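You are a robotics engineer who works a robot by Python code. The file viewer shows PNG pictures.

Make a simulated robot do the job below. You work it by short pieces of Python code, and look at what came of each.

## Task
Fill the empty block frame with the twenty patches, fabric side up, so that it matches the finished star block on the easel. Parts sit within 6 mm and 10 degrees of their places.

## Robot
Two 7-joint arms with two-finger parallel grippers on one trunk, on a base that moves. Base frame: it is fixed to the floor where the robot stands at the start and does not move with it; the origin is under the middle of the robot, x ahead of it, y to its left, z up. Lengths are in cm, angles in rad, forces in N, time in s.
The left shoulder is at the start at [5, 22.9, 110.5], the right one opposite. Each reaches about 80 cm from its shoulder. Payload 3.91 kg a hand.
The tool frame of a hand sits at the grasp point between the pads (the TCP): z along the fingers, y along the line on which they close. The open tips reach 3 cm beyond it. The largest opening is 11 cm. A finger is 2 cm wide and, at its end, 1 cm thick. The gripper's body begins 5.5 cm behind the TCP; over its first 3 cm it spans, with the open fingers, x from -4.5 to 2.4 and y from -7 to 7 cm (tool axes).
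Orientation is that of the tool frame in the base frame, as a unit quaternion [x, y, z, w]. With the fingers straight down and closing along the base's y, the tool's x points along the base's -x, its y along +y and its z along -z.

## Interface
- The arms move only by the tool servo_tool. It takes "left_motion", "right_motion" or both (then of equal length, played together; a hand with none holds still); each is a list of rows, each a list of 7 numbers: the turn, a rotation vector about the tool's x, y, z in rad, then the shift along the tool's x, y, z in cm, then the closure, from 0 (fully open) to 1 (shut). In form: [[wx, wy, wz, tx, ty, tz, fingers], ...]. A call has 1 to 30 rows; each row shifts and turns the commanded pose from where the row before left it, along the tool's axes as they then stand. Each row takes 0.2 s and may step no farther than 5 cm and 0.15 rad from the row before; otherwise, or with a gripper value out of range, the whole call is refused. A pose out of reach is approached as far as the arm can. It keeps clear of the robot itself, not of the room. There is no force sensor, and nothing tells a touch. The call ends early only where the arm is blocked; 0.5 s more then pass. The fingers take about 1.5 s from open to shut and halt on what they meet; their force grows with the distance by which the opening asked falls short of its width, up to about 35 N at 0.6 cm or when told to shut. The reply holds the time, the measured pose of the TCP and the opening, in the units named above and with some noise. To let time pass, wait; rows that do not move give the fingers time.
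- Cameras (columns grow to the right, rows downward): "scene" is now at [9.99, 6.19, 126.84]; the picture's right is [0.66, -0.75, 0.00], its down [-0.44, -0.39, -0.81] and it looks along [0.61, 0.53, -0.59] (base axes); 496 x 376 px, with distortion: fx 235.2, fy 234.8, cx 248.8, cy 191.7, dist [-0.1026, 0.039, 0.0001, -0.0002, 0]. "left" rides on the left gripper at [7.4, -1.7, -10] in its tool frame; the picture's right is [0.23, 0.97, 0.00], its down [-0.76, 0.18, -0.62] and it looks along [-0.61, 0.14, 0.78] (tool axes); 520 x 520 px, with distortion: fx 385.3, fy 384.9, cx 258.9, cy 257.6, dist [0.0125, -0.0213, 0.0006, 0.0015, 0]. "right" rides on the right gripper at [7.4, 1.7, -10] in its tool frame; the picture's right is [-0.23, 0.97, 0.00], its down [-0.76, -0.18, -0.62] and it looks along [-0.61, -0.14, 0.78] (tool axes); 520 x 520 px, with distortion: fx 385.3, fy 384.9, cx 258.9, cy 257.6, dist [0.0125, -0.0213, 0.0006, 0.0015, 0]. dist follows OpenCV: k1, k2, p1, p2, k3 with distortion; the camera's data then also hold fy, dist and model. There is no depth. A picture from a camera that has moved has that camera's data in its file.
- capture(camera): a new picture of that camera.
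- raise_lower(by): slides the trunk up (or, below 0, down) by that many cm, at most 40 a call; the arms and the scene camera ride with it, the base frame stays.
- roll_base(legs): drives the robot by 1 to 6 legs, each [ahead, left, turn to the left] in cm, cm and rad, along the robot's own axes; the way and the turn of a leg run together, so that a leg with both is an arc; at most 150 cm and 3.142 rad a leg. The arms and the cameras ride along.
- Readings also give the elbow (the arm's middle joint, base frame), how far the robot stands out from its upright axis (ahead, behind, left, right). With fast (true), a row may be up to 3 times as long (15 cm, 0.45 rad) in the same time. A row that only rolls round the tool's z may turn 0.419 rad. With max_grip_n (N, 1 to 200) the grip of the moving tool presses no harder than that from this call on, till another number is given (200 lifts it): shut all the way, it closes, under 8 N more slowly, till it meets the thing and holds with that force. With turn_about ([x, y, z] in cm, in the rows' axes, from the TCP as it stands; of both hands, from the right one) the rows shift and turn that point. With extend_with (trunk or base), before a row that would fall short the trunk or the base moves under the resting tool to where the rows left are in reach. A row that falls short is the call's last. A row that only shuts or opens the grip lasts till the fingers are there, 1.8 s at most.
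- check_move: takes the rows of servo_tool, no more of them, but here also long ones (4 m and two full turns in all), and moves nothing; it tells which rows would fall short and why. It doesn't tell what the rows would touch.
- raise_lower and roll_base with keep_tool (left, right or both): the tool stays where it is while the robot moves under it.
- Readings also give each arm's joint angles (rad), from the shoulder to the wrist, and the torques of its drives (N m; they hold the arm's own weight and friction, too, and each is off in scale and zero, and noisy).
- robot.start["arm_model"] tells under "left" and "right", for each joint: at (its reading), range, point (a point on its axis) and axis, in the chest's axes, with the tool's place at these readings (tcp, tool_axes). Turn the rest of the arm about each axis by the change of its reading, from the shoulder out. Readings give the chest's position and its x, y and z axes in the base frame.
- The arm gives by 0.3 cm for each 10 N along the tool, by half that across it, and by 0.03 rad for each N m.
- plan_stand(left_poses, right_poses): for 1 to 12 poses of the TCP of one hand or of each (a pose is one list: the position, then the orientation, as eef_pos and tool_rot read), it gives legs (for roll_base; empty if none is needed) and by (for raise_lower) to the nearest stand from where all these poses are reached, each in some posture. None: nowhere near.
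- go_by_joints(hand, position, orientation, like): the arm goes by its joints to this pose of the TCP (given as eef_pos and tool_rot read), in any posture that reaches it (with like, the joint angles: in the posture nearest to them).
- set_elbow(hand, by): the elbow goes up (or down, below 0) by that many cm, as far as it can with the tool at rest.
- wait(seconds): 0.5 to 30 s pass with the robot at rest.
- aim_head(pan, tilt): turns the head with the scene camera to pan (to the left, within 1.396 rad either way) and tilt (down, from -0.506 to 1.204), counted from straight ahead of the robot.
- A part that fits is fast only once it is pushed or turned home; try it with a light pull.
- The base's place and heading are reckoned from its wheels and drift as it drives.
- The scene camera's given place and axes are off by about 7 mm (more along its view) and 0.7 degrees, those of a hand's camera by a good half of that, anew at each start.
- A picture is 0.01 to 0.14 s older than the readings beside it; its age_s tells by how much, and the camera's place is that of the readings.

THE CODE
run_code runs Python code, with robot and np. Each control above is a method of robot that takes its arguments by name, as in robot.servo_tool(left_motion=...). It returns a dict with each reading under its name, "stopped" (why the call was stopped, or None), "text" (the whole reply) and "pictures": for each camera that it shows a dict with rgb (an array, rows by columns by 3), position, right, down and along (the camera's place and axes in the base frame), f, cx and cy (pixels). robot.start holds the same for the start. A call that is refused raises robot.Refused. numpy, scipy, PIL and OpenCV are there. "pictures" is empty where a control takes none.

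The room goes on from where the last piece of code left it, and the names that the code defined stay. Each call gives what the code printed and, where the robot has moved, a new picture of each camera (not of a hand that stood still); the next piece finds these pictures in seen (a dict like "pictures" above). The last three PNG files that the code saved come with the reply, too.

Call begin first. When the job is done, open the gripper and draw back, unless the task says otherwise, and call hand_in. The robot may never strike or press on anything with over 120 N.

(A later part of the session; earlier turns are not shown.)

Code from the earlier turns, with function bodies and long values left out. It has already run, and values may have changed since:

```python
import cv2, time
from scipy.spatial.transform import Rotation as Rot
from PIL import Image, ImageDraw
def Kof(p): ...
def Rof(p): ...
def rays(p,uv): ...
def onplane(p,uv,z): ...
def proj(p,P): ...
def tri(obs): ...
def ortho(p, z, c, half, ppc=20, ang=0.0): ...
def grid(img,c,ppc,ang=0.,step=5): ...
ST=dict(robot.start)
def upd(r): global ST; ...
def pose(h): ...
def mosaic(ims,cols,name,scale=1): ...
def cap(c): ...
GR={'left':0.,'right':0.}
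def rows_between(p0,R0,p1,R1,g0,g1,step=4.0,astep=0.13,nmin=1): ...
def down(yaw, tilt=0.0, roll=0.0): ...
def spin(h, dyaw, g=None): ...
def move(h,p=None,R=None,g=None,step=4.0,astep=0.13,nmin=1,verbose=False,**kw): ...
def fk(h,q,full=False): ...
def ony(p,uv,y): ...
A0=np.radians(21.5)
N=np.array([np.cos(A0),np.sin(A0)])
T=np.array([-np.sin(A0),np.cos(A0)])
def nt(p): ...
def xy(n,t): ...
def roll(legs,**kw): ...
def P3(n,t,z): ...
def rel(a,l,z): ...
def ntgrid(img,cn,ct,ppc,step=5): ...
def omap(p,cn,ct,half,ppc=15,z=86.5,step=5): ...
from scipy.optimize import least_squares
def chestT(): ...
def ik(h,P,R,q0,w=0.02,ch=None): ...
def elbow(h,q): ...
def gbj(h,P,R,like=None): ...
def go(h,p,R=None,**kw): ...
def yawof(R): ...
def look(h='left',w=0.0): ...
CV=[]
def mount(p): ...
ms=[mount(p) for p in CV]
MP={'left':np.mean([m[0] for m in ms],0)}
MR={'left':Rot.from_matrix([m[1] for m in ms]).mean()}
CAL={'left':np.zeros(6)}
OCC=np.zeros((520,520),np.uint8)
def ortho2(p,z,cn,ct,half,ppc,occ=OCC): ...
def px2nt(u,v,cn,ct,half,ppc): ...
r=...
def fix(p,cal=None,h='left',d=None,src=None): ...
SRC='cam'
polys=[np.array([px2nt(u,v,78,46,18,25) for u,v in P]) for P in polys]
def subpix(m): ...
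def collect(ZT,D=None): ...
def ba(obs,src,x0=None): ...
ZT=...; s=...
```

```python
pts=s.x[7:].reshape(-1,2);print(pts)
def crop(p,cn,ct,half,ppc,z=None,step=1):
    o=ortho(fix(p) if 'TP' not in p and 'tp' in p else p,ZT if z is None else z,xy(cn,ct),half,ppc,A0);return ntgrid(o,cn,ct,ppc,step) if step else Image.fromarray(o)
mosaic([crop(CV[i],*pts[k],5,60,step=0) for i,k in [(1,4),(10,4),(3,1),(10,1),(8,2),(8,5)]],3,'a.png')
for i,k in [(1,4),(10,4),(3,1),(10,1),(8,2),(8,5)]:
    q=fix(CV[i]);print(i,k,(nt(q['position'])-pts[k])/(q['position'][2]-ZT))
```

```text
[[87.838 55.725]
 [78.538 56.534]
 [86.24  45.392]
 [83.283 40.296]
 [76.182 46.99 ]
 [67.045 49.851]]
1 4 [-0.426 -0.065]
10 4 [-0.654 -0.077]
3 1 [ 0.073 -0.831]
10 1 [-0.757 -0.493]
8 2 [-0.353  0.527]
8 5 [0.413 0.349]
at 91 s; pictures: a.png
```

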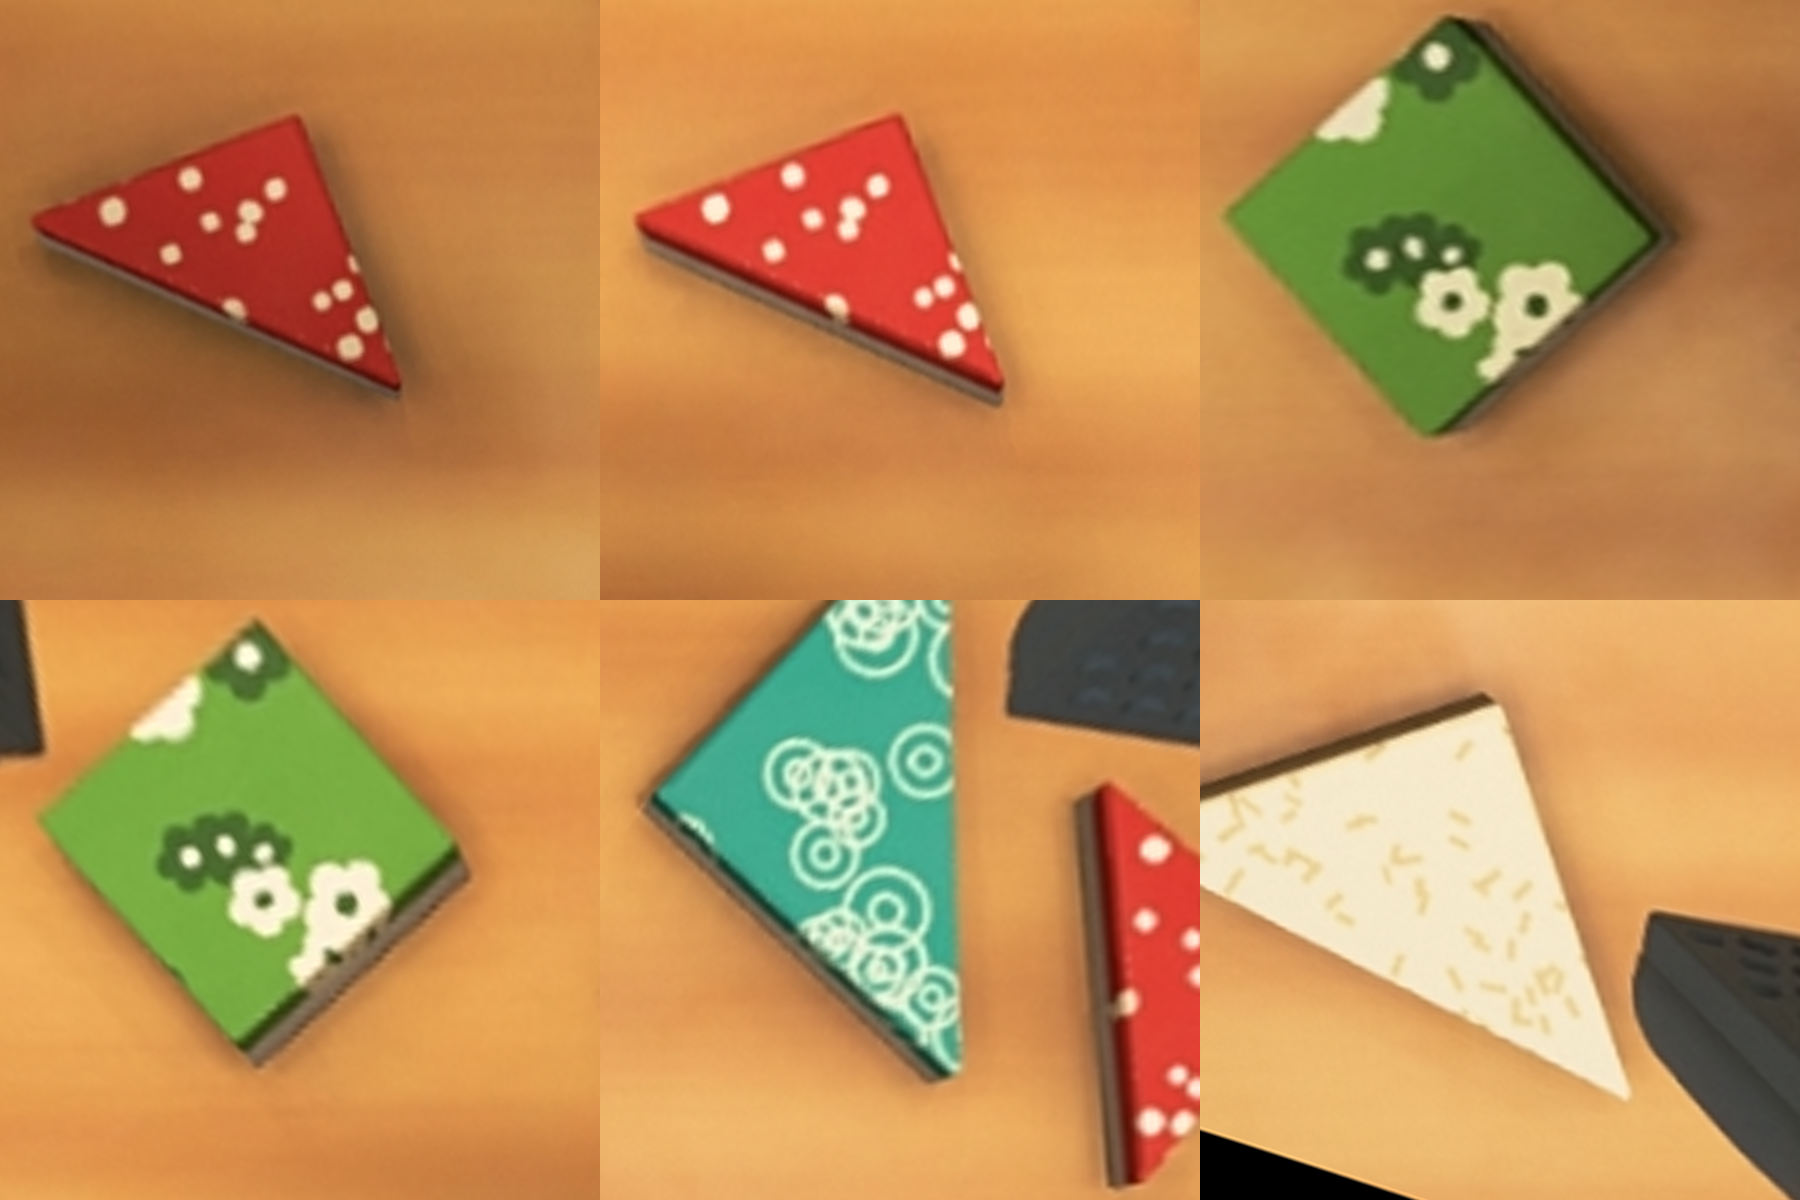

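```python
FV=[]
for (n_,t_,z_),yaw,tilt in [((70,24,112),0,0),((74,24,102),0,0),((80,22,110),-80,0.0),((81,18,110),75,0),((80,23,110),0,0.35)]:
    r=move('left',P3(n_,t_,z_),down(A0+np.radians(yaw),tilt)) if (z_>105 or True) else None
    if r['ok']: FV.append(look(w=0.5))
mosaic([crop(p,81.5,21.5,15,20,z=84.6,step=5) for p in FV],3,'a.png')
```

```text
at 107 s; pictures: scene, left, a.png
```

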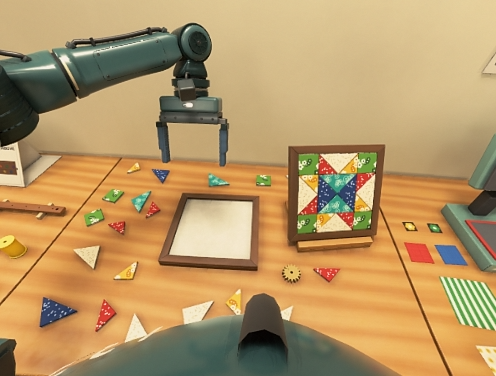

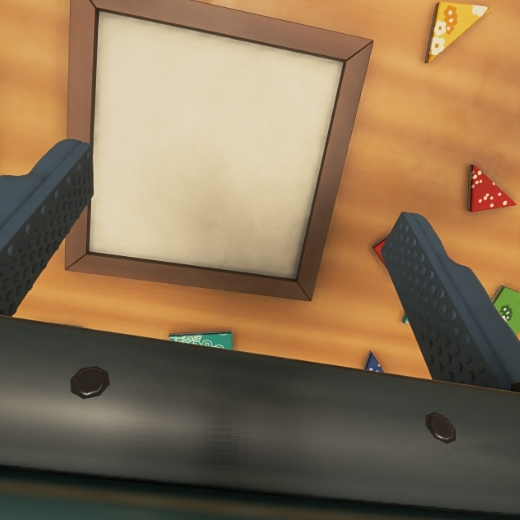

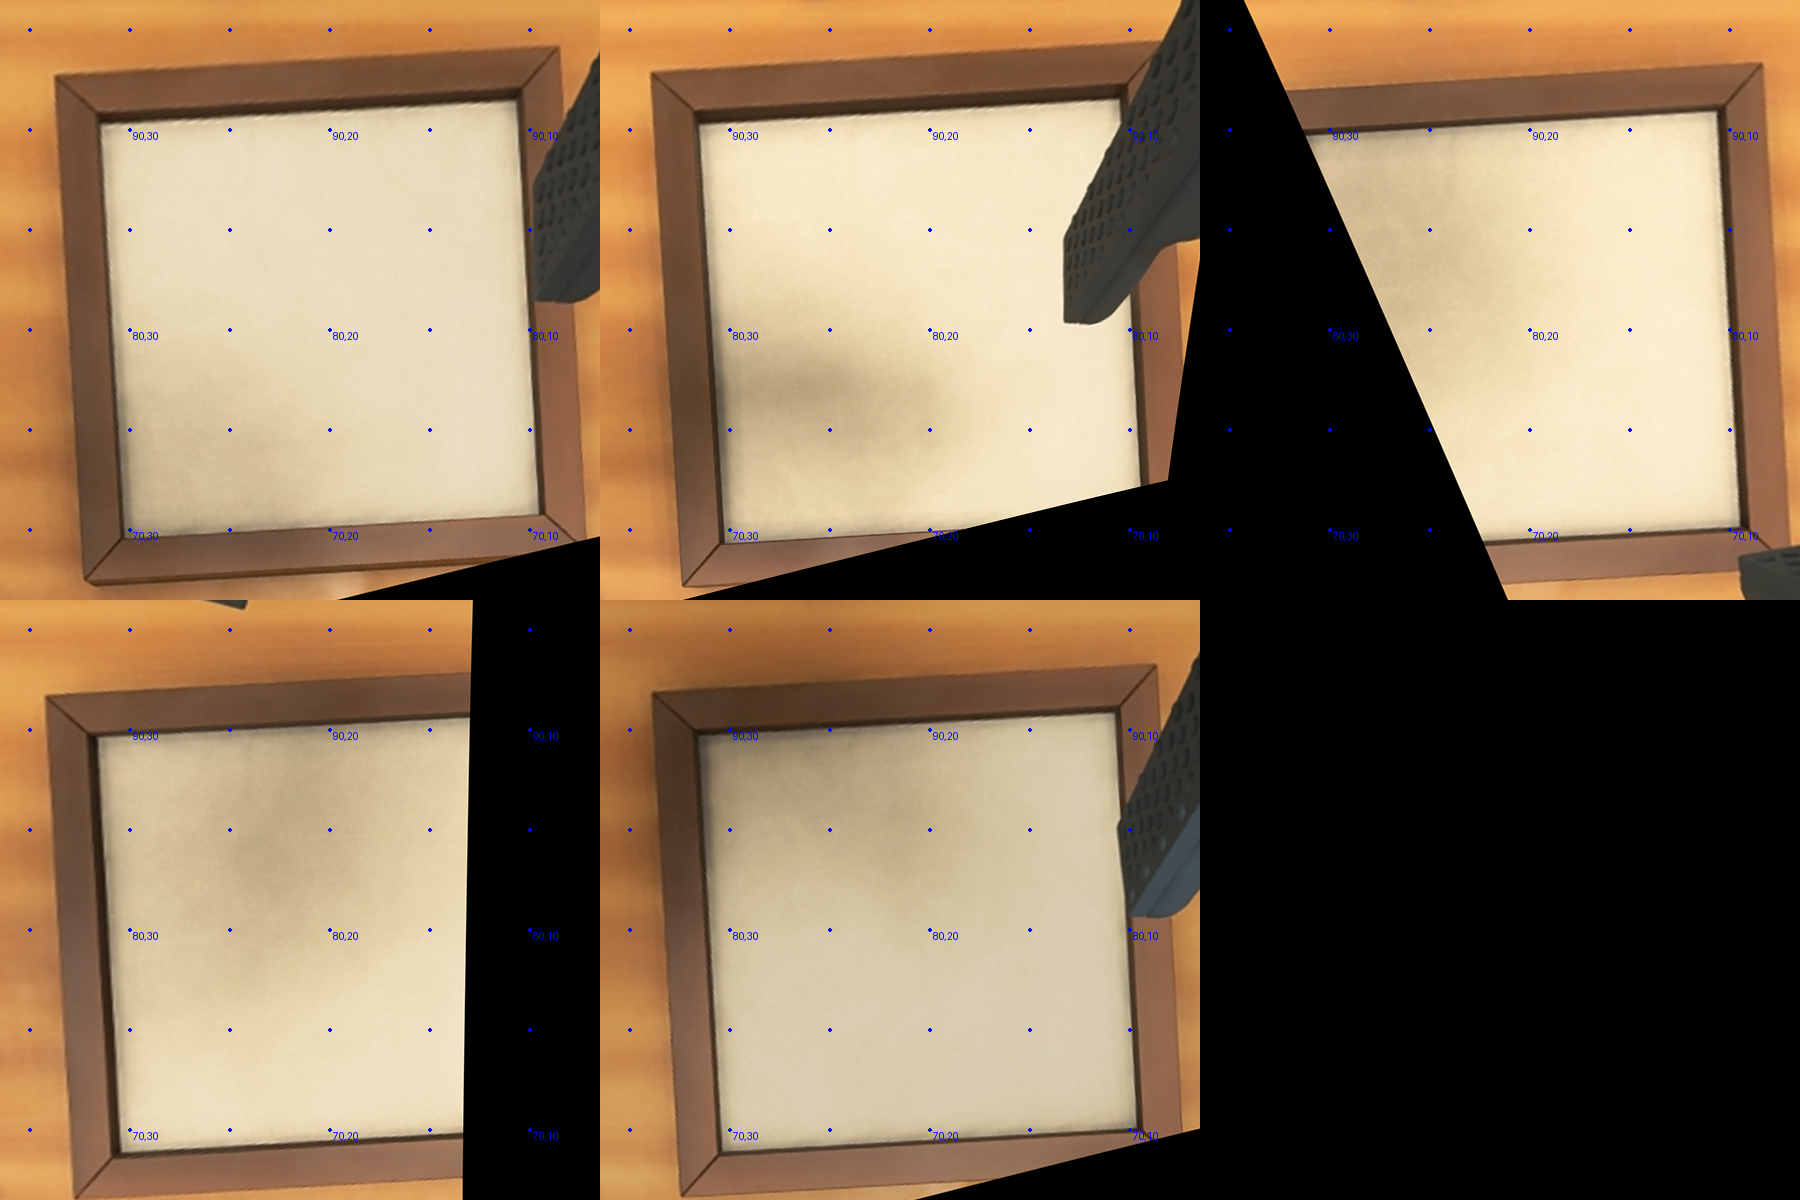

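```python
from scipy.ndimage import map_coordinates, gaussian_filter1d
def R2(a): return np.array([[np.cos(a),-np.sin(a)],[np.sin(a),np.cos(a)]])
def W3(P,z):
    P=np.atleast_2d(P);return np.c_[P[:,:1]*N+P[:,1:2]*T,np.broadcast_to(z,len(P))]
def samp(img,uv): return map_coordinates(img,[uv[:,1],uv[:,0]],order=1,mode='nearest')
def vis(uv,occ=OCC):
    ok=(uv[:,0]>2)&(uv[:,0]<517)&(uv[:,1]>2)&(uv[:,1]<517)
    ii=np.clip(uv,0,519).astype(int);return ok&(occ[ii[:,1],ii[:,0]]==0)
def edge_pts(q,img,a,b,z,nrm,rng,sign,npt=20,occ=OCC,thr=8):
    out=[];ss=np.arange(-rng,rng+1e-6,0.02)
    for f in np.linspace(0.1,0.9,npt):
        P=a+(b-a)*f+ss[:,None]*nrm;uv=proj(q,W3(P,z))
        if not vis(uv,occ).all(): continue
        g=sign*gaussian_filter1d(samp(img,uv),2,order=1);k=np.argmax(g)
        if 0<k<len(g)-1 and g[k]*10>thr:
            d=(g[k-1]-g[k+1])/(2*(g[k-1]-2*g[k]+g[k+1]));out.append(uv[k]+d*(uv[k+1]-uv[k]))
    return np.array(out)
def fit_frame(views,x):
  for it in range(3):
    E=[]
    for p in views:
        q=fix(p);img=q['rgb'].astype(float)
        for k in range(4):
            nr=R2(x[2]+k*np.pi/2)@[1,0];tg=R2(x[2]+k*np.pi/2)@[0,1];cam=(nt(q['position'])-x[:2])@nr
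            z=x[4] if cam<x[3] else x[5]
            e=edge_pts(q,img[...,2],x[:2]+nr*x[3]-tg*x[3],x[:2]+nr*x[3]+tg*x[3],z,nr,0.6 if it==0 else .25,-1)
            if len(e)>3: E.append((q,k,e,3,4 if cam<x[3] else 5))
            if cam<x[6]:
                e=edge_pts(q,img[...,0],x[:2]+nr*x[6]-tg*x[6],x[:2]+nr*x[6]+tg*x[6],x[5],nr,0.6 if it==0 else .25,1)
                if len(e)>3: E.append((q,k,e,6,5))
    def f(x): return np.concatenate([(nt(onplane(q,e,x[iz]))-x[:2])@(R2(x[2]+k*np.pi/2)@[1,0])-x[iw] for q,k,e,iw,iz in E])
    s=least_squares(f,x,loss='soft_l1',f_scale=0.05);x=s.x
    print(x,np.sqrt(np.mean(s.fun**2)))
  i=0
  for q,k,e,iw,iz in E: print(k,iw,iz,len(e),s.fun[i:i+len(e)].mean().round(3),end=' | ');i+=len(e)
  return x
FX=fit_frame(FV,np.array([80.1,20.4,0.055,10.3,85.2,85.9,12.3]))
```

```text
[79.883 20.588  0.059 10.072 85.654 86.421 12.001] 0.09344342192628607
[79.878 20.585  0.059 10.071 85.662 86.427 12.001] 0.08674637167100874
[79.878 20.585  0.059 10.071 85.662 86.426 12.001] 0.08645832512665194
0 3 4 20 0.138 | 0 6 5 20 0.133 | 1 3 4 20 0.002 | 1 6 5 20 0.008 | 2 3 5 20 -0.01 | 3 3 4 12 0.037 | 3 6 5 10 0.033 | 0 3 4 20 0.026 | 0 6 5 20 0.02 | 1 3 4 20 -0.055 | 1 6 5 20 -0.055 | 2 3 5 10 0.069 | 3 3 4 10 0.036 | 3 6 5 4 0.051 | 0 3 4 20 0.015 | 0 6 5 20 0.015 | 2 3 4 13 -0.023 | 2 6 5 11 -0.007 | 3 3 4 20 -0.15 | 3 6 5 20 -0.152 | 0 3 4 20 -0.043 | 0 6 5 18 -0.03 | 1 3 4 20 -0.186 | 1 6 5 20 -0.182 | 2 3 4 18 0.002 | 2 6 5 16 0.006 | 0 3 4 20 -0.036 | 0 6 5 20 -0.015 | 1 3 4 20 0.082 | 1 6 5 20 0.103 | 2 3 4 20 0.101 | 2 6 5 11 0.116 | 3 3 4 11 -0.038 | 3 6 5 10 -0.034 |
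at 107 s; pictures: none, as the robot has not moved
```

```python
def collect2(views,ZT):
    obs=[];ppc=30;X=[]
    for k in range(6):
        P=polys0[k];c=P.mean(0);t,_=ortho2(fix(CV[0]),ZT,*c,6,ppc)
        m=np.zeros(t.shape[:2],np.uint8);cv2.fillPoly(m,[np.round(np.c_[(c[1]+6-P[:,1])*ppc,(c[0]+6-P[:,0])*ppc]).astype(int)],1)
        m=cv2.erode(m,np.ones((11,11),np.uint8))
        tg=t[...,2].astype(np.float32)
        fs=cv2.goodFeaturesToTrack(tg,5,0.15,35,mask=cv2.erode(m,np.ones((11,11),np.uint8)),blockSize=15).reshape(-1,2).astype(int)
        k0=len(X);X+= [px2nt(u,v,*c,6,ppc) for u,v in fs]
        for i,p in enumerate(views):
            q=fix(p);o,v=ortho2(q,ZT,*c,7,ppc);og=o[...,2].astype(np.float32)
            for j,(u0,v0) in enumerate(fs):
                mm=np.zeros_like(m);cv2.circle(mm,(int(u0),int(v0)),26,1,-1);mm&=m
                sl=np.s_[v0-27:v0+28,u0-27:u0+28];sl2=np.s_[v0+30-27-10:v0+30+28+10,u0+30-27-10:u0+30+28+10]
                if not v[sl2][10:-10,10:-10][mm[sl]>0].all(): continue
                sc=cv2.matchTemplate(og[sl2],tg[sl],cv2.TM_CCOEFF_NORMED,mask=mm[sl]);sc[~np.isfinite(sc)]=-1
                b=subpix(sc)
                if b is None or b[2]<0.85: continue
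                pt=px2nt(u0+b[0]-10,v0+b[1]-10,*c,6,ppc)
                obs.append((i,k0+j,proj(q,[P3(*pt,ZT)])[0]))
    return obs,np.array(X)
# polygons in the calibrated reference view
_c=CAL['left'].copy();q_old=fix(CV[0],np.zeros(6),src='cam')
polys0=[nt(onplane(fix(CV[0]),proj(q_old,W3(P,86.5)),ZT)) for P in polys]
VV=CV+FV
obs2,X2=collect2(VV,ZT);print(len(obs2),len(X2),np.bincount([o[0] for o in obs2]))
def frame_edges(views,x,i0=0):
    E=[]
    for i,p in enumerate(views):
        q=fix(p);img=q['rgb'].astype(float)
        for k in range(4):
            nr=R2(x[2]+k*np.pi/2)@[1,0];tg=R2(x[2]+k*np.pi/2)@[0,1];cam=(nt(q['position'])-x[:2])@nr
            z=x[4] if cam<x[3] else x[5]
            e=edge_pts(q,img[...,2],x[:2]+nr*x[3]-tg*x[3],x[:2]+nr*x[3]+tg*x[3],z,nr,.4,-1,npt=10,thr=15)
            if len(e)>1: E.append((i+i0,k,e,3,4 if cam<x[3] else 5))
            if cam<x[6]:
                e=edge_pts(q,img[...,0],x[:2]+nr*x[6]-tg*x[6],x[:2]+nr*x[6]+tg*x[6],x[5],nr,.4,1,npt=10,thr=15)
                if len(e)>1: E.append((i+i0,k,e,6,5))
    return E
FE=frame_edges(VV,FX);print(len(FE))
oi=np.array([o[0] for o in obs2]);ok_=np.array([o[1] for o in obs2]);ouv=np.array([o[2] for o in obs2])
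def ba2(src,sp=0.05,sr=0.002,free=True):
    nv=len(VV);nx=X2.size
    def f(x):
        cal=x[:6];zt=x[6];fx=x[7:14];pts=x[14:14+nx].reshape(-1,2);D=x[14+nx:].reshape(-1,6) if free else np.zeros((nv,6))
        qs=[fix(p,cal,src=src,d=D[i]) for i,p in enumerate(VV)];r=[]
        for i in range(nv):
            if (oi==i).any(): r.append((proj(qs[i],W3(pts[ok_[oi==i]],zt))-ouv[oi==i]).ravel()/0.2)
        for i,k,e,iw,iz in FE: r.append(((nt(onplane(qs[i],e,fx[iz]))-fx[:2])@(R2(fx[2]+k*np.pi/2)@[1,0])-fx[iw])/0.03)
        r.append(cal[:3]/0.4);r.append(cal[3:]/0.008)
        if free: r.append((D/np.r_[[sp]*3,[sr]*3]).ravel())
        return np.concatenate(r)
    x0=np.r_[CAL['left'],ZT,FX,X2.ravel(),np.zeros(nv*6 if free else 0)]
    return least_squares(f,x0,loss='soft_l1',f_scale=2,x_scale='jac',max_nfev=12)
t0=time.time()
for src in ['tcp','cam']:
    s=ba2(src);print(src,s.x[:14].round(4),s.cost,time.time()-t0);D=s.x[14+X2.size:].reshape(-1,6);print(np.c_[D[:,:3],D[:,3:]*100].round(2))
```

```text
202 24 [24 19 22 18  9 17 21 16 17 19 20]
39
tcp [ 0.017  0.258  0.396 -0.003 -0.003 -0.01  84.65  79.954 20.551  0.052 10.11  85.457 86.174 12.075] 124.79344254805929 13.035788774490356
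[[-0.04 -0.05  0.08  0.13  0.07 -0.02]
 [-0.   -0.    0.04  0.08  0.27  0.01]
 [-0.01 -0.08 -0.02 -0.4   0.09 -0.  ]
 [-0.08  0.01 -0.05 -0.21 -0.08 -0.05]
 [-0.16 -0.02 -0.04  0.08  0.08 -0.07]
 [-0.08  0.14  0.04  0.02  0.12  0.16]
 [-0.01  0.   -0.05 -0.16  0.18  0.14]
 [-0.02 -0.01 -0.01  0.16  0.21 -0.14]
 [ 0.03 -0.03 -0.03 -0.05  0.09 -0.29]
 [-0.02 -0.03 -0.12  0.01  0.41 -0.02]
 [ 0.01  0.07  0.03 -0.05  0.21  0.14]
 [ 0.04 -0.01  0.01 -0.08  0.26 -0.13]
 [ 0.09  0.06 -0.06  0.03  0.35 -0.15]
 [ 0.03 -0.14  0.03 -0.43 -0.09 -0.09]
 [ 0.   -0.06 -0.02 -0.15 -0.14  0.17]
 [ 0.09  0.01  0.07 -0.06 -0.14  0.1 ]]
cam [ 0.203  0.187  0.377 -0.003 -0.005 -0.015 84.459 79.918 20.577  0.057 10.1   85.602 86.322 12.061] 224.64816166187978 26.851853847503662
[[-0.04 -0.04  0.06  0.1  -0.03 -0.11]
 [ 0.05  0.04 -0.07 -0.06  0.19 -0.08]
 [ 0.    0.02  0.01 -0.21  0.14 -0.04]
 [-0.05  0.07 -0.13 -0.16 -0.   -0.01]
 [-0.11  0.03 -0.2   0.2  -0.01 -0.13]
 [-0.08  0.01  0.06 -0.05  0.32 -0.02]
 [-0.02 -0.02 -0.04 -0.16  0.12 -0.01]
 [ 0.   -0.02 -0.08  0.    0.28 -0.18]
 [-0.    0.02  0.08  0.02  0.15 -0.33]
 [-0.    0.01 -0.05  0.13  0.15  0.06]
 [-0.01  0.01  0.03  0.09  0.35  0.07]
 [ 0.02  0.01 -0.01 -0.08  0.28  0.03]
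 [ 0.03  0.06  0.03 -0.02  0.3  -0.26]
 [ 0.04 -0.06  0.05 -0.16 -0.07 -0.13]
 [ 0.    0.07  0.09  0.22 -0.02  0.08]
 [ 0.07 -0.   -0.05 -0.07 -0.15  0.16]]
at 107 s; pictures: none, as the robot has not moved
```

```python
s=ba2('tcp');SRC='tcp';CAL['left']=s.x[:6];ZT=s.x[6];FX=s.x[7:14]
def toolcam(h='left',cal=None):
    cal=CAL[h] if cal is None else cal
    q=dict(CV[0]);Rc=Rot.from_rotvec(cal[3:]).as_matrix()@MR[h].as_matrix();q['position']=MP[h]+cal[:3];q['right'],q['down'],q['along']=Rc.T;return q
def grip(h,g,n=1,**kw):
    r=upd(robot.servo_tool(**{h+'_motion':[[0,0,0,0,0,0,float(g)]]*n},**kw));GR[h]=g;return r
r=move('left',P3(80,21,100),down(A0))
GV=[]
for g in [0,0.35,0.55,0.7,1.0]:
    grip('left',g);p=look(w=0.5);p['op']=ST['left_opening'];GV.append(p);print(g,p['op'],ST['t'],ST['left_eef_pos'])
ims=[]
for p in GV:
    im=Image.fromarray(p['rgb'][100:400]).resize((1040,600),Image.LANCZOS);d=ImageDraw.Draw(im)
    for sg in(-1,1):
        o=sg*p['op']/2
        uv=proj(toolcam(),[[1,o,-1],[1,o,3],[-1,o,3],[-1,o,-1]]);uv=(uv+.5-[0,100])*2-.5
        d.line([tuple(x) for x in uv],fill=(255,0,0))
        uv=proj(toolcam(),[[1,o,3],[1,o+sg,3],[1,o+sg,1]]);uv=(uv+.5-[0,100])*2-.5
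        d.line([tuple(x) for x in uv],fill=(0,255,0))
    ims.append(im)
mosaic([ims[0],ims[2],ims[3],ims[4]],2,'a.png',0.9)
```

```text
0 10.99 108.6 [66.73, 48.98, 100.2]
0.35 7.16 110.1 [66.72, 48.98, 100.2]
0.55 5.01 111.4 [66.72, 48.98, 100.2]
0.7 3.29 112.5 [66.72, 48.98, 100.2]
1.0 0.0 113.9 [66.72, 48.98, 100.2]
at 114 s; pictures: scene, left, a.png
```

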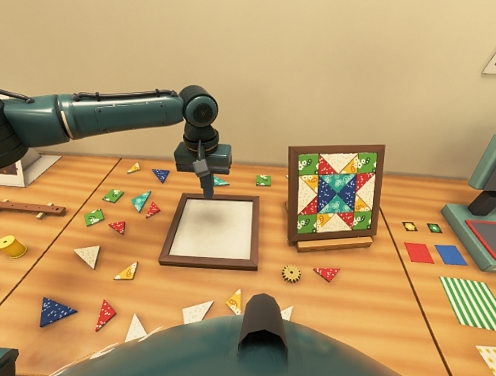

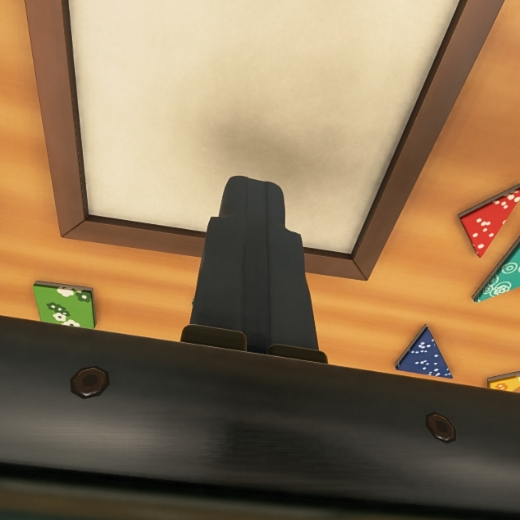

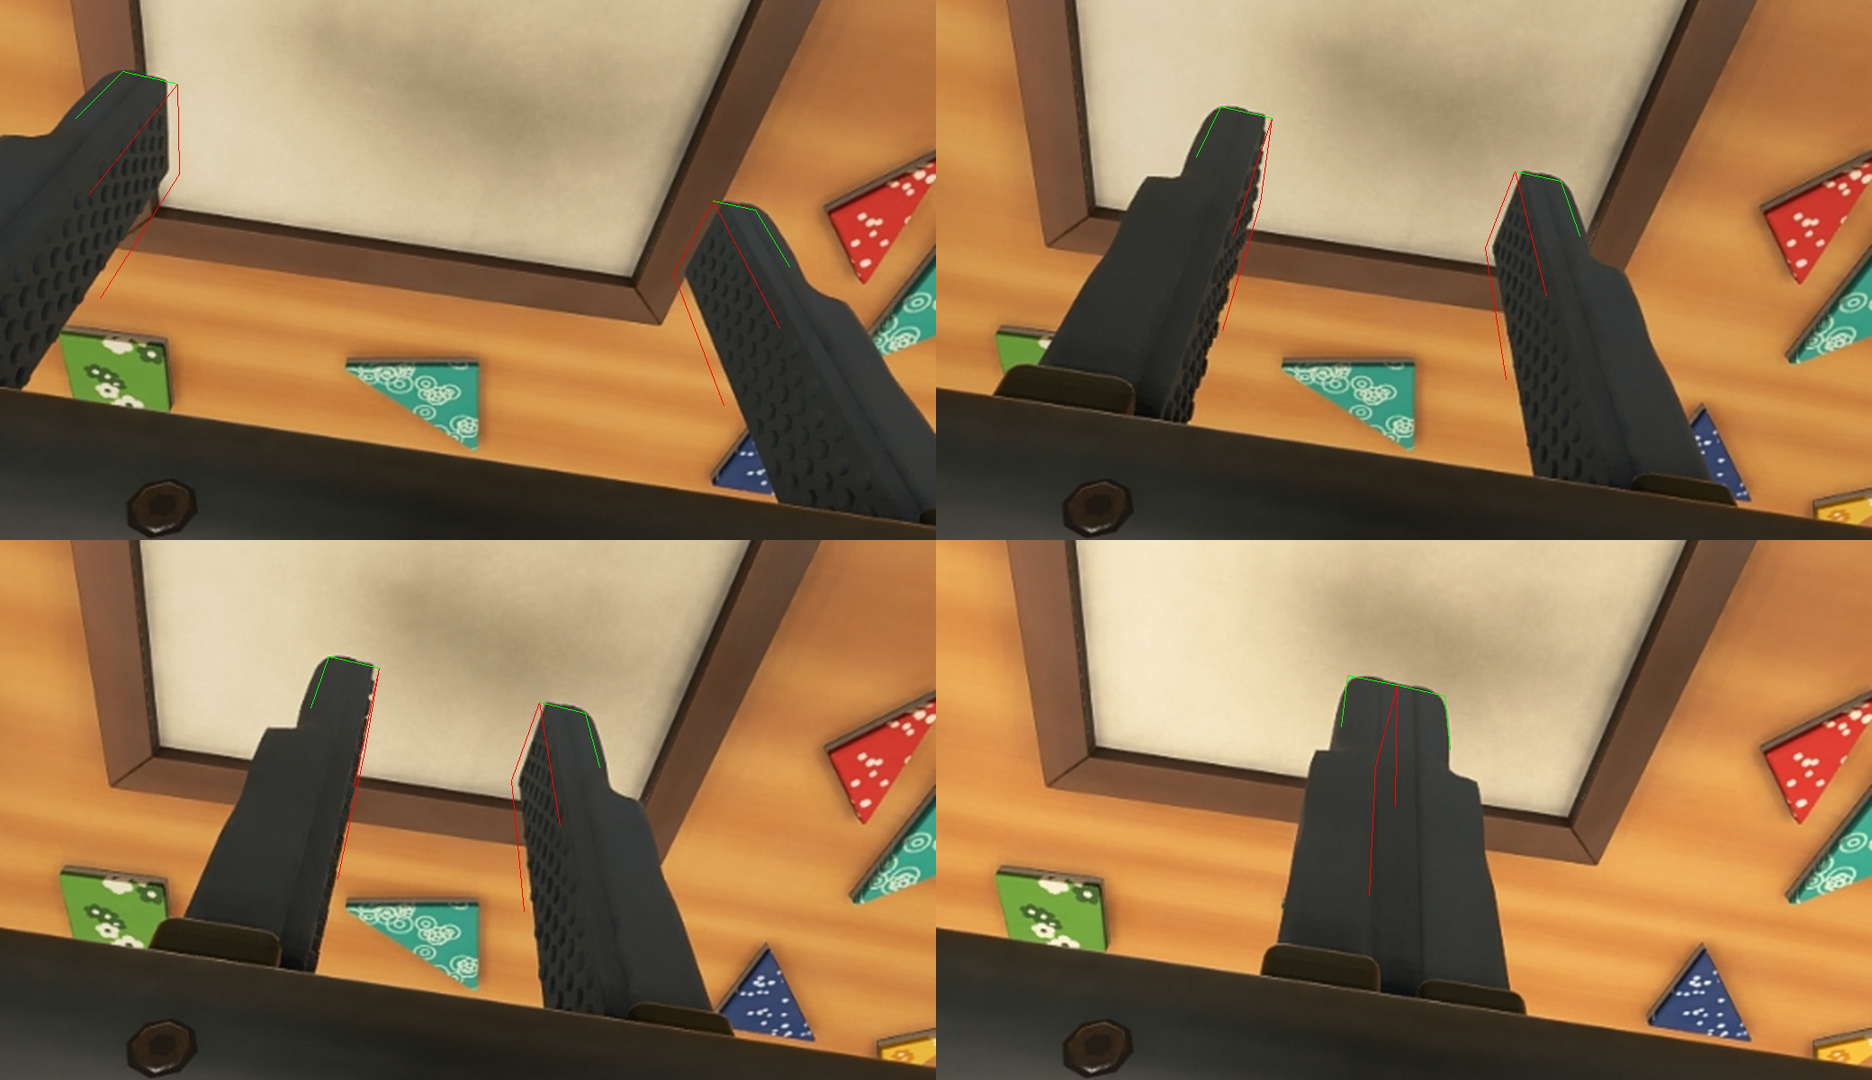

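```python
def fine(h,p,R=None,tol=0.04,atol=0.004,n=3,**kw):
    p=np.array(p,float);R=pose(h)[1] if R is None else R
    r=move(h,p,R,**kw)
    if not r['ok']: return r
    for i in range(n):
        p1,R1=pose(h)
        if np.linalg.norm(p1-p)<tol and (R.inv()*R1).magnitude()<atol: break
        r=move(h,p,R)
    return r
tg=P3(80,21,90)
for i in range(4):
    move('left',tg,down(A0),step=2.5);p1,R1=pose('left');print(p1-tg,(down(A0).inv()*R1).as_rotvec(),ST['t'],ST['chest position'])
def rowz(h,dz,n=1):
    p,R=pose(h);return upd(robot.servo_tool(**{h+'_motion':[[0,0,0,*[float(x) for x in R.inv().apply([0,0,dz/n])],GR[h]]]*n}))
for i in range(10):
    rowz('left',-0.2);print(i,ST['left_eef_pos'],ST['left_joint torques'][:4],ST['chest position'][2])
p=cap('left')
rowz('left',2);print(ST['left_eef_pos'])
Image.fromarray(p['rgb']).save('a.png')
```

```text
[ 0.213 -0.019 -0.15 ] [-0.003  0.004 -0.001] 115.2 [25.04, 18.22, 120.43]
[-0.077 -0.039  0.16 ] [ 0.004 -0.011  0.001] 115.8 [25.01, 18.22, 120.43]
[-0.027 -0.039  0.03 ] [-0.004 -0.001 -0.001] 116.2 [25.04, 18.2, 120.43]
[ 0.033  0.061 -0.07 ] [-0.004  0.009 -0.001] 116.9 [25.03, 18.22, 120.43]
0 [66.71, 48.97, 89.73] [15.68, -0.58, 6.72, 0.16] 120.43
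1 [66.62, 48.95, 89.53] [15.74, -0.5, 6.69, -0.07] 120.43
2 [66.66, 48.83, 89.25] [15.61, -0.54, 6.88, -0.02] 120.43
3 [66.82, 48.82, 89.21] [15.66, -0.57, 6.81, 0.04] 120.43
4 [66.79, 48.91, 88.92] [15.7, -0.53, 6.62, -0.2] 120.43
5 [66.78, 48.94, 88.78] [15.26, -0.58, 6.75, 0.1] 120.43
6 [66.88, 48.92, 88.52] [15.69, -0.53, 6.59, 0.1] 120.43
7 [66.67, 48.97, 88.42] [15.32, -0.11, 6.0, 0.7] 120.44
8 [66.67, 48.96, 88.41] [12.94, -0.76, 5.34, -0.22] 120.51
9 [66.66, 48.96, 88.41] [11.13, -1.31, 4.3, -0.36] 120.51
[66.86, 49.0, 89.83]
at 122 s; pictures: scene, left, a.png
```

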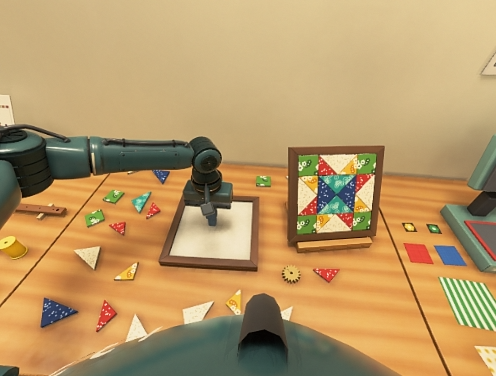

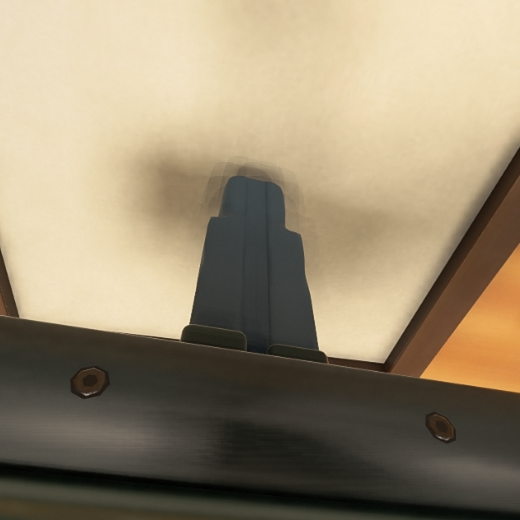

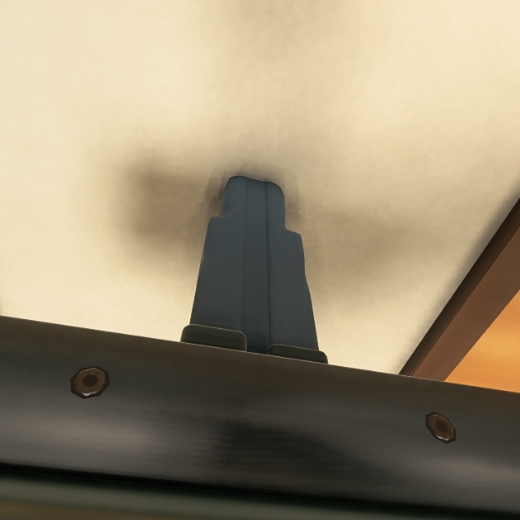

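```python
def row(h,d,w=(0,0,0),n=1):
    p,R=pose(h);return upd(robot.servo_tool(**{h+'_motion':[[*[float(x) for x in R.inv().apply(np.array(w)/n)],*[float(x) for x in R.inv().apply(np.array(d)/n)],GR[h]]]*n}))
row('left',[0,0,1])
p0,R0=pose('left');cum=np.zeros(3)
for d in [[0,0,0]]*4+[[0.02,0,0]]*6+[[0,0.05,0]]*5+[[0,0,0.1]]*4+[[0,0,-0.1]]*4+[[0,0,0]]*2:
    row('left',d);cum+=d;p1,R1=pose('left');print(d,(p1-p0-cum).round(2),(R1*R0.inv()).as_rotvec().round(3),ST['t'])
```

```text
[0, 0, 0] [0.01 0.01 0.01] [-0.002 -0.002  0.   ] 123.1
[0, 0, 0] [0.02 0.02 0.01] [-0.002 -0.002  0.   ] 123.4
[0, 0, 0] [0.02 0.01 0.  ] [-0.002 -0.002  0.   ] 123.7
[0, 0, 0] [0.02 0.01 0.  ] [-0.002 -0.002  0.   ] 124.0
[0.02, 0, 0] [-0.01  0.01  0.  ] [-0.002 -0.002  0.   ] 124.3
[0.02, 0, 0] [-0.03  0.01  0.  ] [0.    0.    0.002] 124.6
[0.02, 0, 0] [0.05 0.05 0.15] [0.    0.    0.002] 125.1
[0.02, 0, 0] [0.02 0.04 0.14] [0.    0.    0.002] 125.4
[0.02, 0, 0] [-0.    0.03  0.14] [0.    0.    0.002] 125.7
[0.02, 0, 0] [-0.02  0.03  0.14] [0.    0.    0.002] 126.0
[0, 0.05, 0] [-0.02 -0.02  0.14] [0.    0.    0.002] 126.3
[0, 0.05, 0] [-0.01 -0.01  0.06] [0.    0.    0.002] 126.7
[0, 0.05, 0] [0.06 0.02 0.27] [0.    0.    0.002] 127.1
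[0, 0.05, 0] [-0.02 -0.05  0.12] [0.    0.    0.002] 127.5
[0, 0.05, 0] [-0.03 -0.1   0.11] [-0.002 -0.    -0.002] 127.8
[0, 0, 0.1] [0.   0.03 0.21] [-0.002 -0.     0.   ] 128.2
[0, 0, 0.1] [0.04 0.02 0.15] [-0.002 -0.     0.   ] 128.8
[0, 0, 0.1] [-0.04  0.04  0.14] [-0.002 -0.     0.   ] 129.3
[0, 0, 0.1] [0.   0.06 0.14] [-0.002 -0.     0.   ] 129.9
[0, 0, -0.1] [0.11 0.06 0.23] [-0.002 -0.     0.   ] 130.3
[0, 0, -0.1] [0.09 0.13 0.2 ] [-0.002 -0.     0.   ] 130.8
[0, 0, -0.1] [-0.1   0.01  0.08] [-0.002 -0.     0.   ] 131.3
[0, 0, -0.1] [-0.11  0.09  0.2 ] [-0.002 -0.     0.   ] 131.8
[0, 0, 0] [-0.1   0.09  0.19] [-0.002 -0.     0.   ] 132.1
[0, 0, 0] [-0.11  0.09  0.19] [-0.002 -0.     0.   ] 132.4
at 132 s; pictures: scene, left
```

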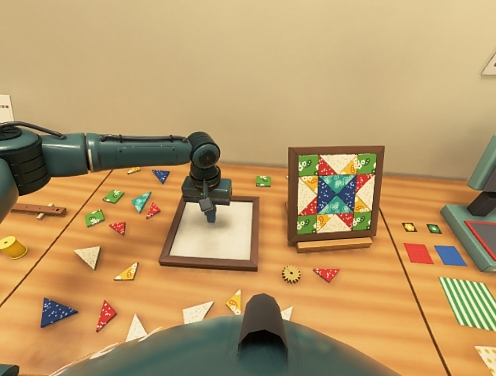

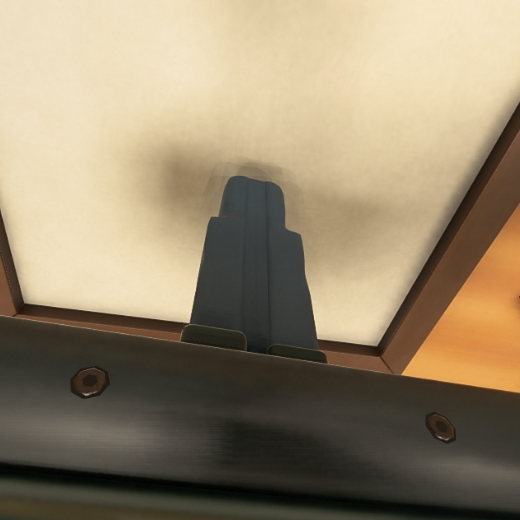

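```python
DD=s.x[14+X2.size:].reshape(-1,6)
ims=[];MED={}
for k in [4,1,2,5]:
    c=polys0[k].mean(0);st=[]
    for i,p in enumerate(CV):
        o,v=ortho2(fix(p,d=DD[i]),ZT,*c,6,60);o=o.astype(float);o[~v]=np.nan
        st.append(o)
    st=np.array(st);m=np.nan_to_num(np.nanpercentile(st,65,axis=0)).astype(np.uint8);MED[k]=(c,m);ims.append(m)
mosaic(ims,2,'a.png')
```

```text
at 132 s; pictures: a.png
```

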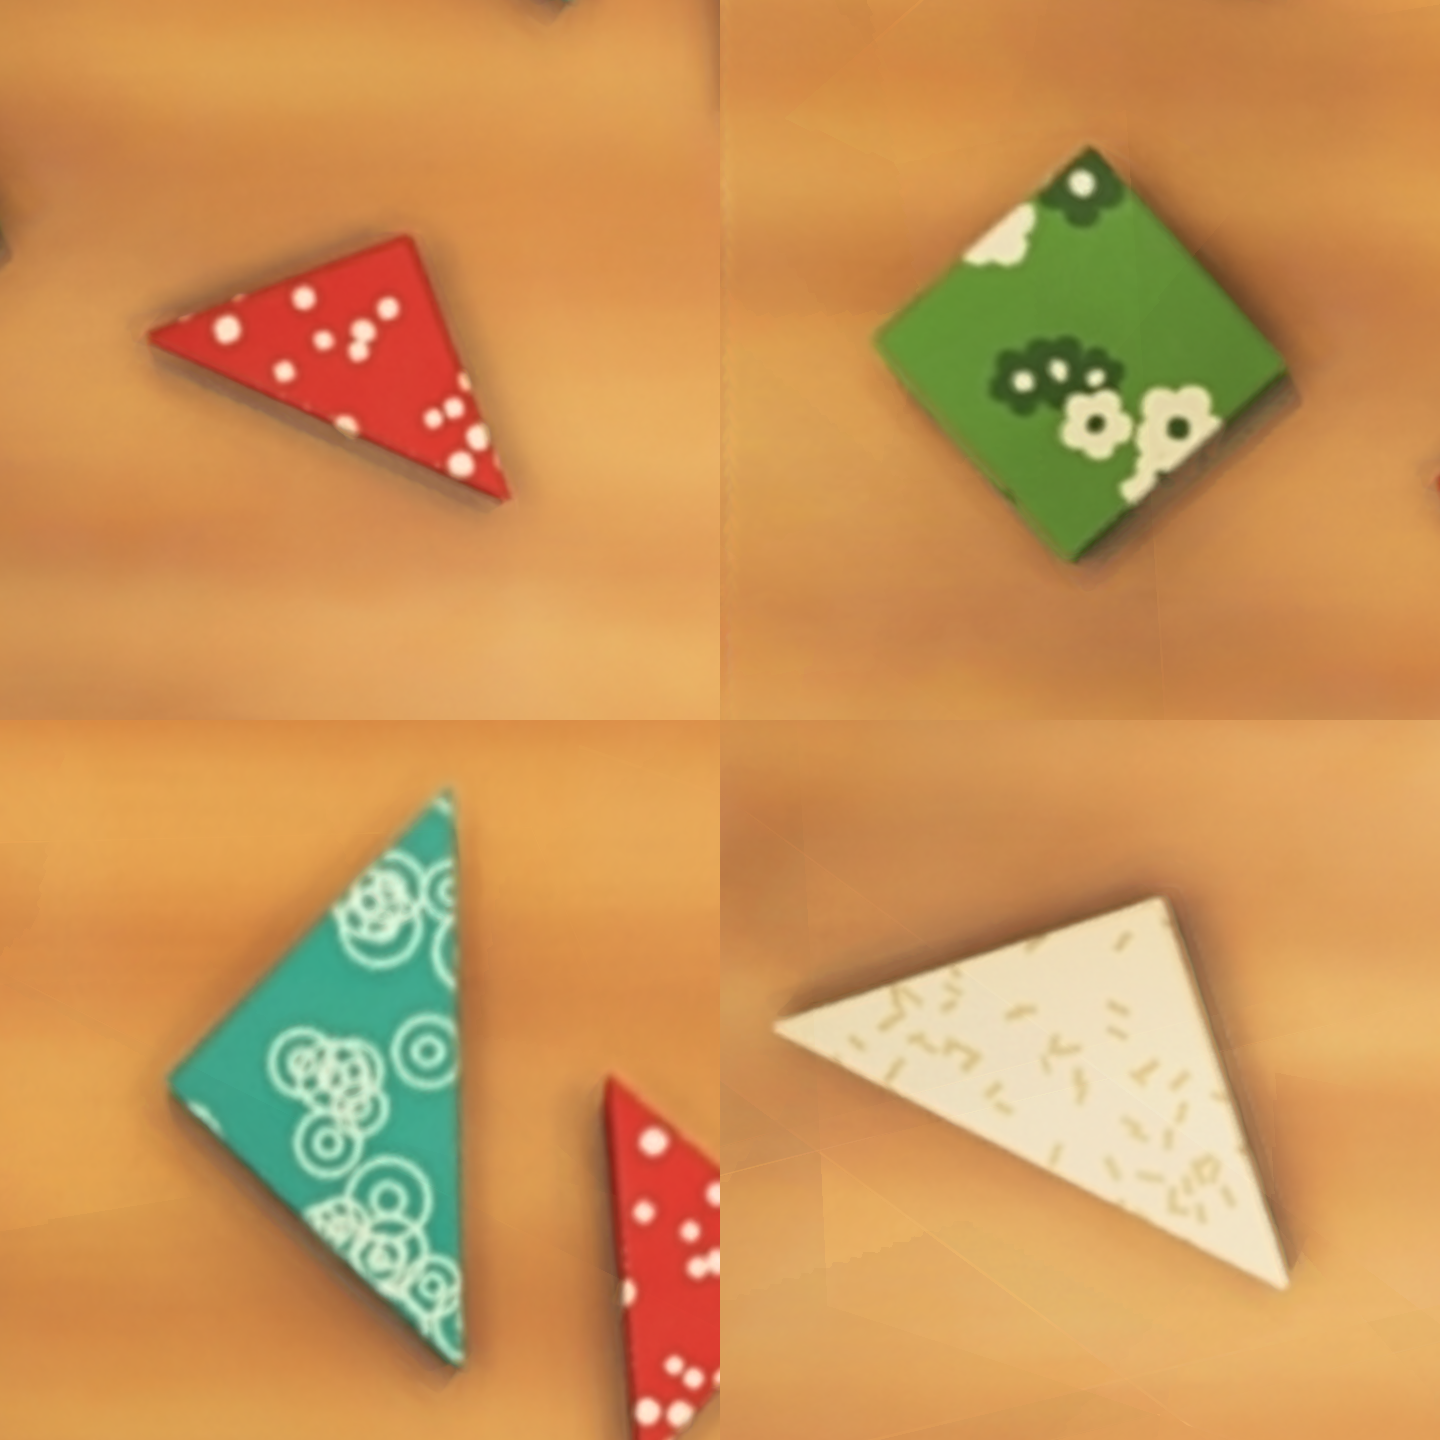

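```python
CMD={}
def sync(h): CMD[h]=pose(h)
sync('left');sync('right')
def send(h,rows,**kw):
    for i in range(0,len(rows),30):
        ch=rows[i:i+30];r=upd(robot.servo_tool(**{h+'_motion':ch},**kw));GR[h]=ch[-1][6]
        p,R=CMD[h]
        for w in ch: p=p+R.apply(w[3:6]);R=R*Rot.from_rotvec(w[:3])
        CMD[h]=(p,R)
        extra=[l for l in r['text'].split('\n') if not l.startswith(('left_','right_','chest','head','robot x','stands','trunk tr','t:','left joints allow','right joints allow'))]
        r['ok']=True
        if extra: print(extra)
        if r['stopped'] or any('reach' in l or 'short' in l for l in extra):
            sync(h);r['ok']=False;print('  at',nt(pose(h)[0]),pose(h)[0][2],ST[h+'_joint angles']);break
    return r
def move(h,p=None,R=None,g=None,step=4.0,astep=0.13,nmin=1,verbose=False,via=(),**kw):
    p0,R0=CMD[h];g=GR[h] if g is None else g
    p=p0 if p is None else np.array(p,float); R=R0 if R is None else R
    rows=[]
    for pv,Rv in list(via)+[(p,R)]:
        rows+=rows_between(p0,R0,np.array(pv,float),Rv,g,g,step,astep,nmin);p0,R0=np.array(pv,float),Rv
    r=send(h,rows,**kw)
    p1,R1=pose(h);e=p1-p; ea=(R.inv()*R1).magnitude()
    if verbose or np.linalg.norm(e)>0.6 or ea>0.04: print('move',h,'at',nt(p1),p1[2],'err',e,'ang %.3f'%ea,'open',ST[h+'_opening'])
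    return r
def fine(h,p,R=None,tol=0.05,ztol=0.06,atol=0.008,n=8,**kw):
    # land on p,R as measured; the tracked command absorbs the steady part of the error
    p=np.array(p,float);R=CMD[h][1] if R is None else R
    r=move(h,p,R,**kw)
    for i in range(n):
        if not r['ok']: break
        p1,R1=pose(h);e=p1-p;ea=(R1*R.inv()).as_rotvec()
        if np.linalg.norm(e[:2])<tol and abs(e[2])<ztol and np.linalg.norm(ea)<atol: break
        k=0.5
        CMD[h]=(p+k*e,Rot.from_rotvec(k*ea)*R)
        r=move(h,p,R)
    r['err']=pose(h)[0]-p
    return r
def hy(yaw,tilt=0.,roll=0.): return down(A0+np.radians(yaw),tilt,roll)
move('left',P3(78,22,104),hy(0),g=0.)
SV=[]
for (n_,t_,z_),yaw,tilt in [((62,44,102),180,0),((63,20,102),180,0),((62,2,102),180,0)]:
    rows=rows_between(*CMD['left'],P3(n_,t_,z_),hy(-135),0,0,100,3)
    print(robot.check_move(left_motion=rows)['text'])
```

```text
every row is in reach
every row is in reach
every row is in reach
at 134 s; pictures: scene, left
```

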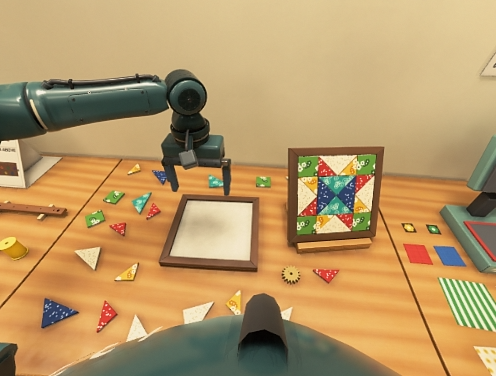

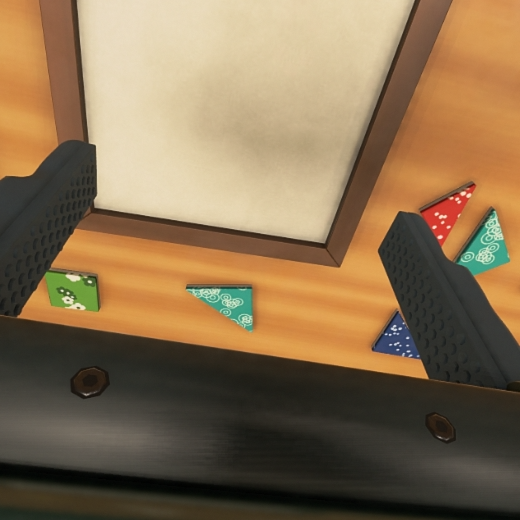

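```python
YAW={'left':0.}
def wrap(a): return (a+180)%360-180
def goto(n,t,z,yaw=None,tilt=0.,roll=0.,h='left',prec=False,**kw):
    y0=YAW[h];yaw=y0 if yaw is None else yaw
    p=P3(n,t,z);via=[]
    k=int(abs(yaw-y0)//120)
    for i in range(k):
        f=(i+1)/(k+1);via.append((CMD[h][0]*(1-f)+p*f,hy(y0+(yaw-y0)*f,tilt*f,roll*f)))
    r=(fine if prec else move)(h,p,hy(yaw,tilt,roll),via=via,**kw)
    YAW[h]=yaw if r['ok'] else y0+wrap(np.degrees(yawof(pose(h)[1])-A0)-y0)
    return r
SV=[]
for a in [(62,50,100,-150),(62,38,100,-150),(63,22,100,-150),(63,10,100,-120),(62,2,100,-100)]:
    r=goto(*a);print(ST['left_joint angles'],ST['left_elbow']);SV.append(look(w=0.5))
r=goto(62,0,102,-30,-0.5);EV=look(w=0.5);print(ST['left_joint angles'],ST['left_elbow'])
def compose(views,cn,ct,half,ppc,z=None):
    z=ZT if z is None else z;best=None
    for p in views:
        q=fix(p);o,v=ortho2(q,z,cn,ct,half,ppc,p.get('occ',OCC));H,W=v.shape
        uu,vv=np.meshgrid(np.arange(W),np.arange(H));c=nt(q['position'])
        d=np.hypot(cn+(H/2-vv)/ppc-c[0],ct+(W/2-uu)/ppc-c[1])+0.3*q['position'][2];d[~v]=1e9
        if best is None: best=d;im=o;im[~v]=0
        else: m=d<best;im[m]=o[m];best[m]=d[m]
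    return ntgrid(im,cn,ct,ppc)
compose(SV,60,25,(16,40),20).save('a.png')
Image.fromarray(np.rot90(EV['rgb'],2)).resize((1040,1040),Image.LANCZOS).save('b.png')
```

```text
[1.613, 1.667, -1.66, 2.121, 1.545, -1.525, -2.166] [9.13, 70.18, 120.14]
[1.588, 1.401, -1.677, 2.32, 1.513, -1.497, -1.696] [17.29, 72.13, 120.94]
[1.621, 0.806, -1.705, 2.276, 1.531, -1.471, -1.145] [35.29, 69.1, 121.79]
[1.611, 0.368, -1.677, 2.066, 1.557, -1.473, -0.391] [45.87, 60.54, 121.87]
[1.588, 0.103, -1.651, 1.878, 1.562, -1.492, 0.033] [49.88, 53.56, 121.25]
[1.539, 0.12, -1.623, 2.161, 1.007, -1.518, 1.541] [49.67, 54.21, 119.55]
at 150 s; pictures: scene, left, a.png, b.png
```

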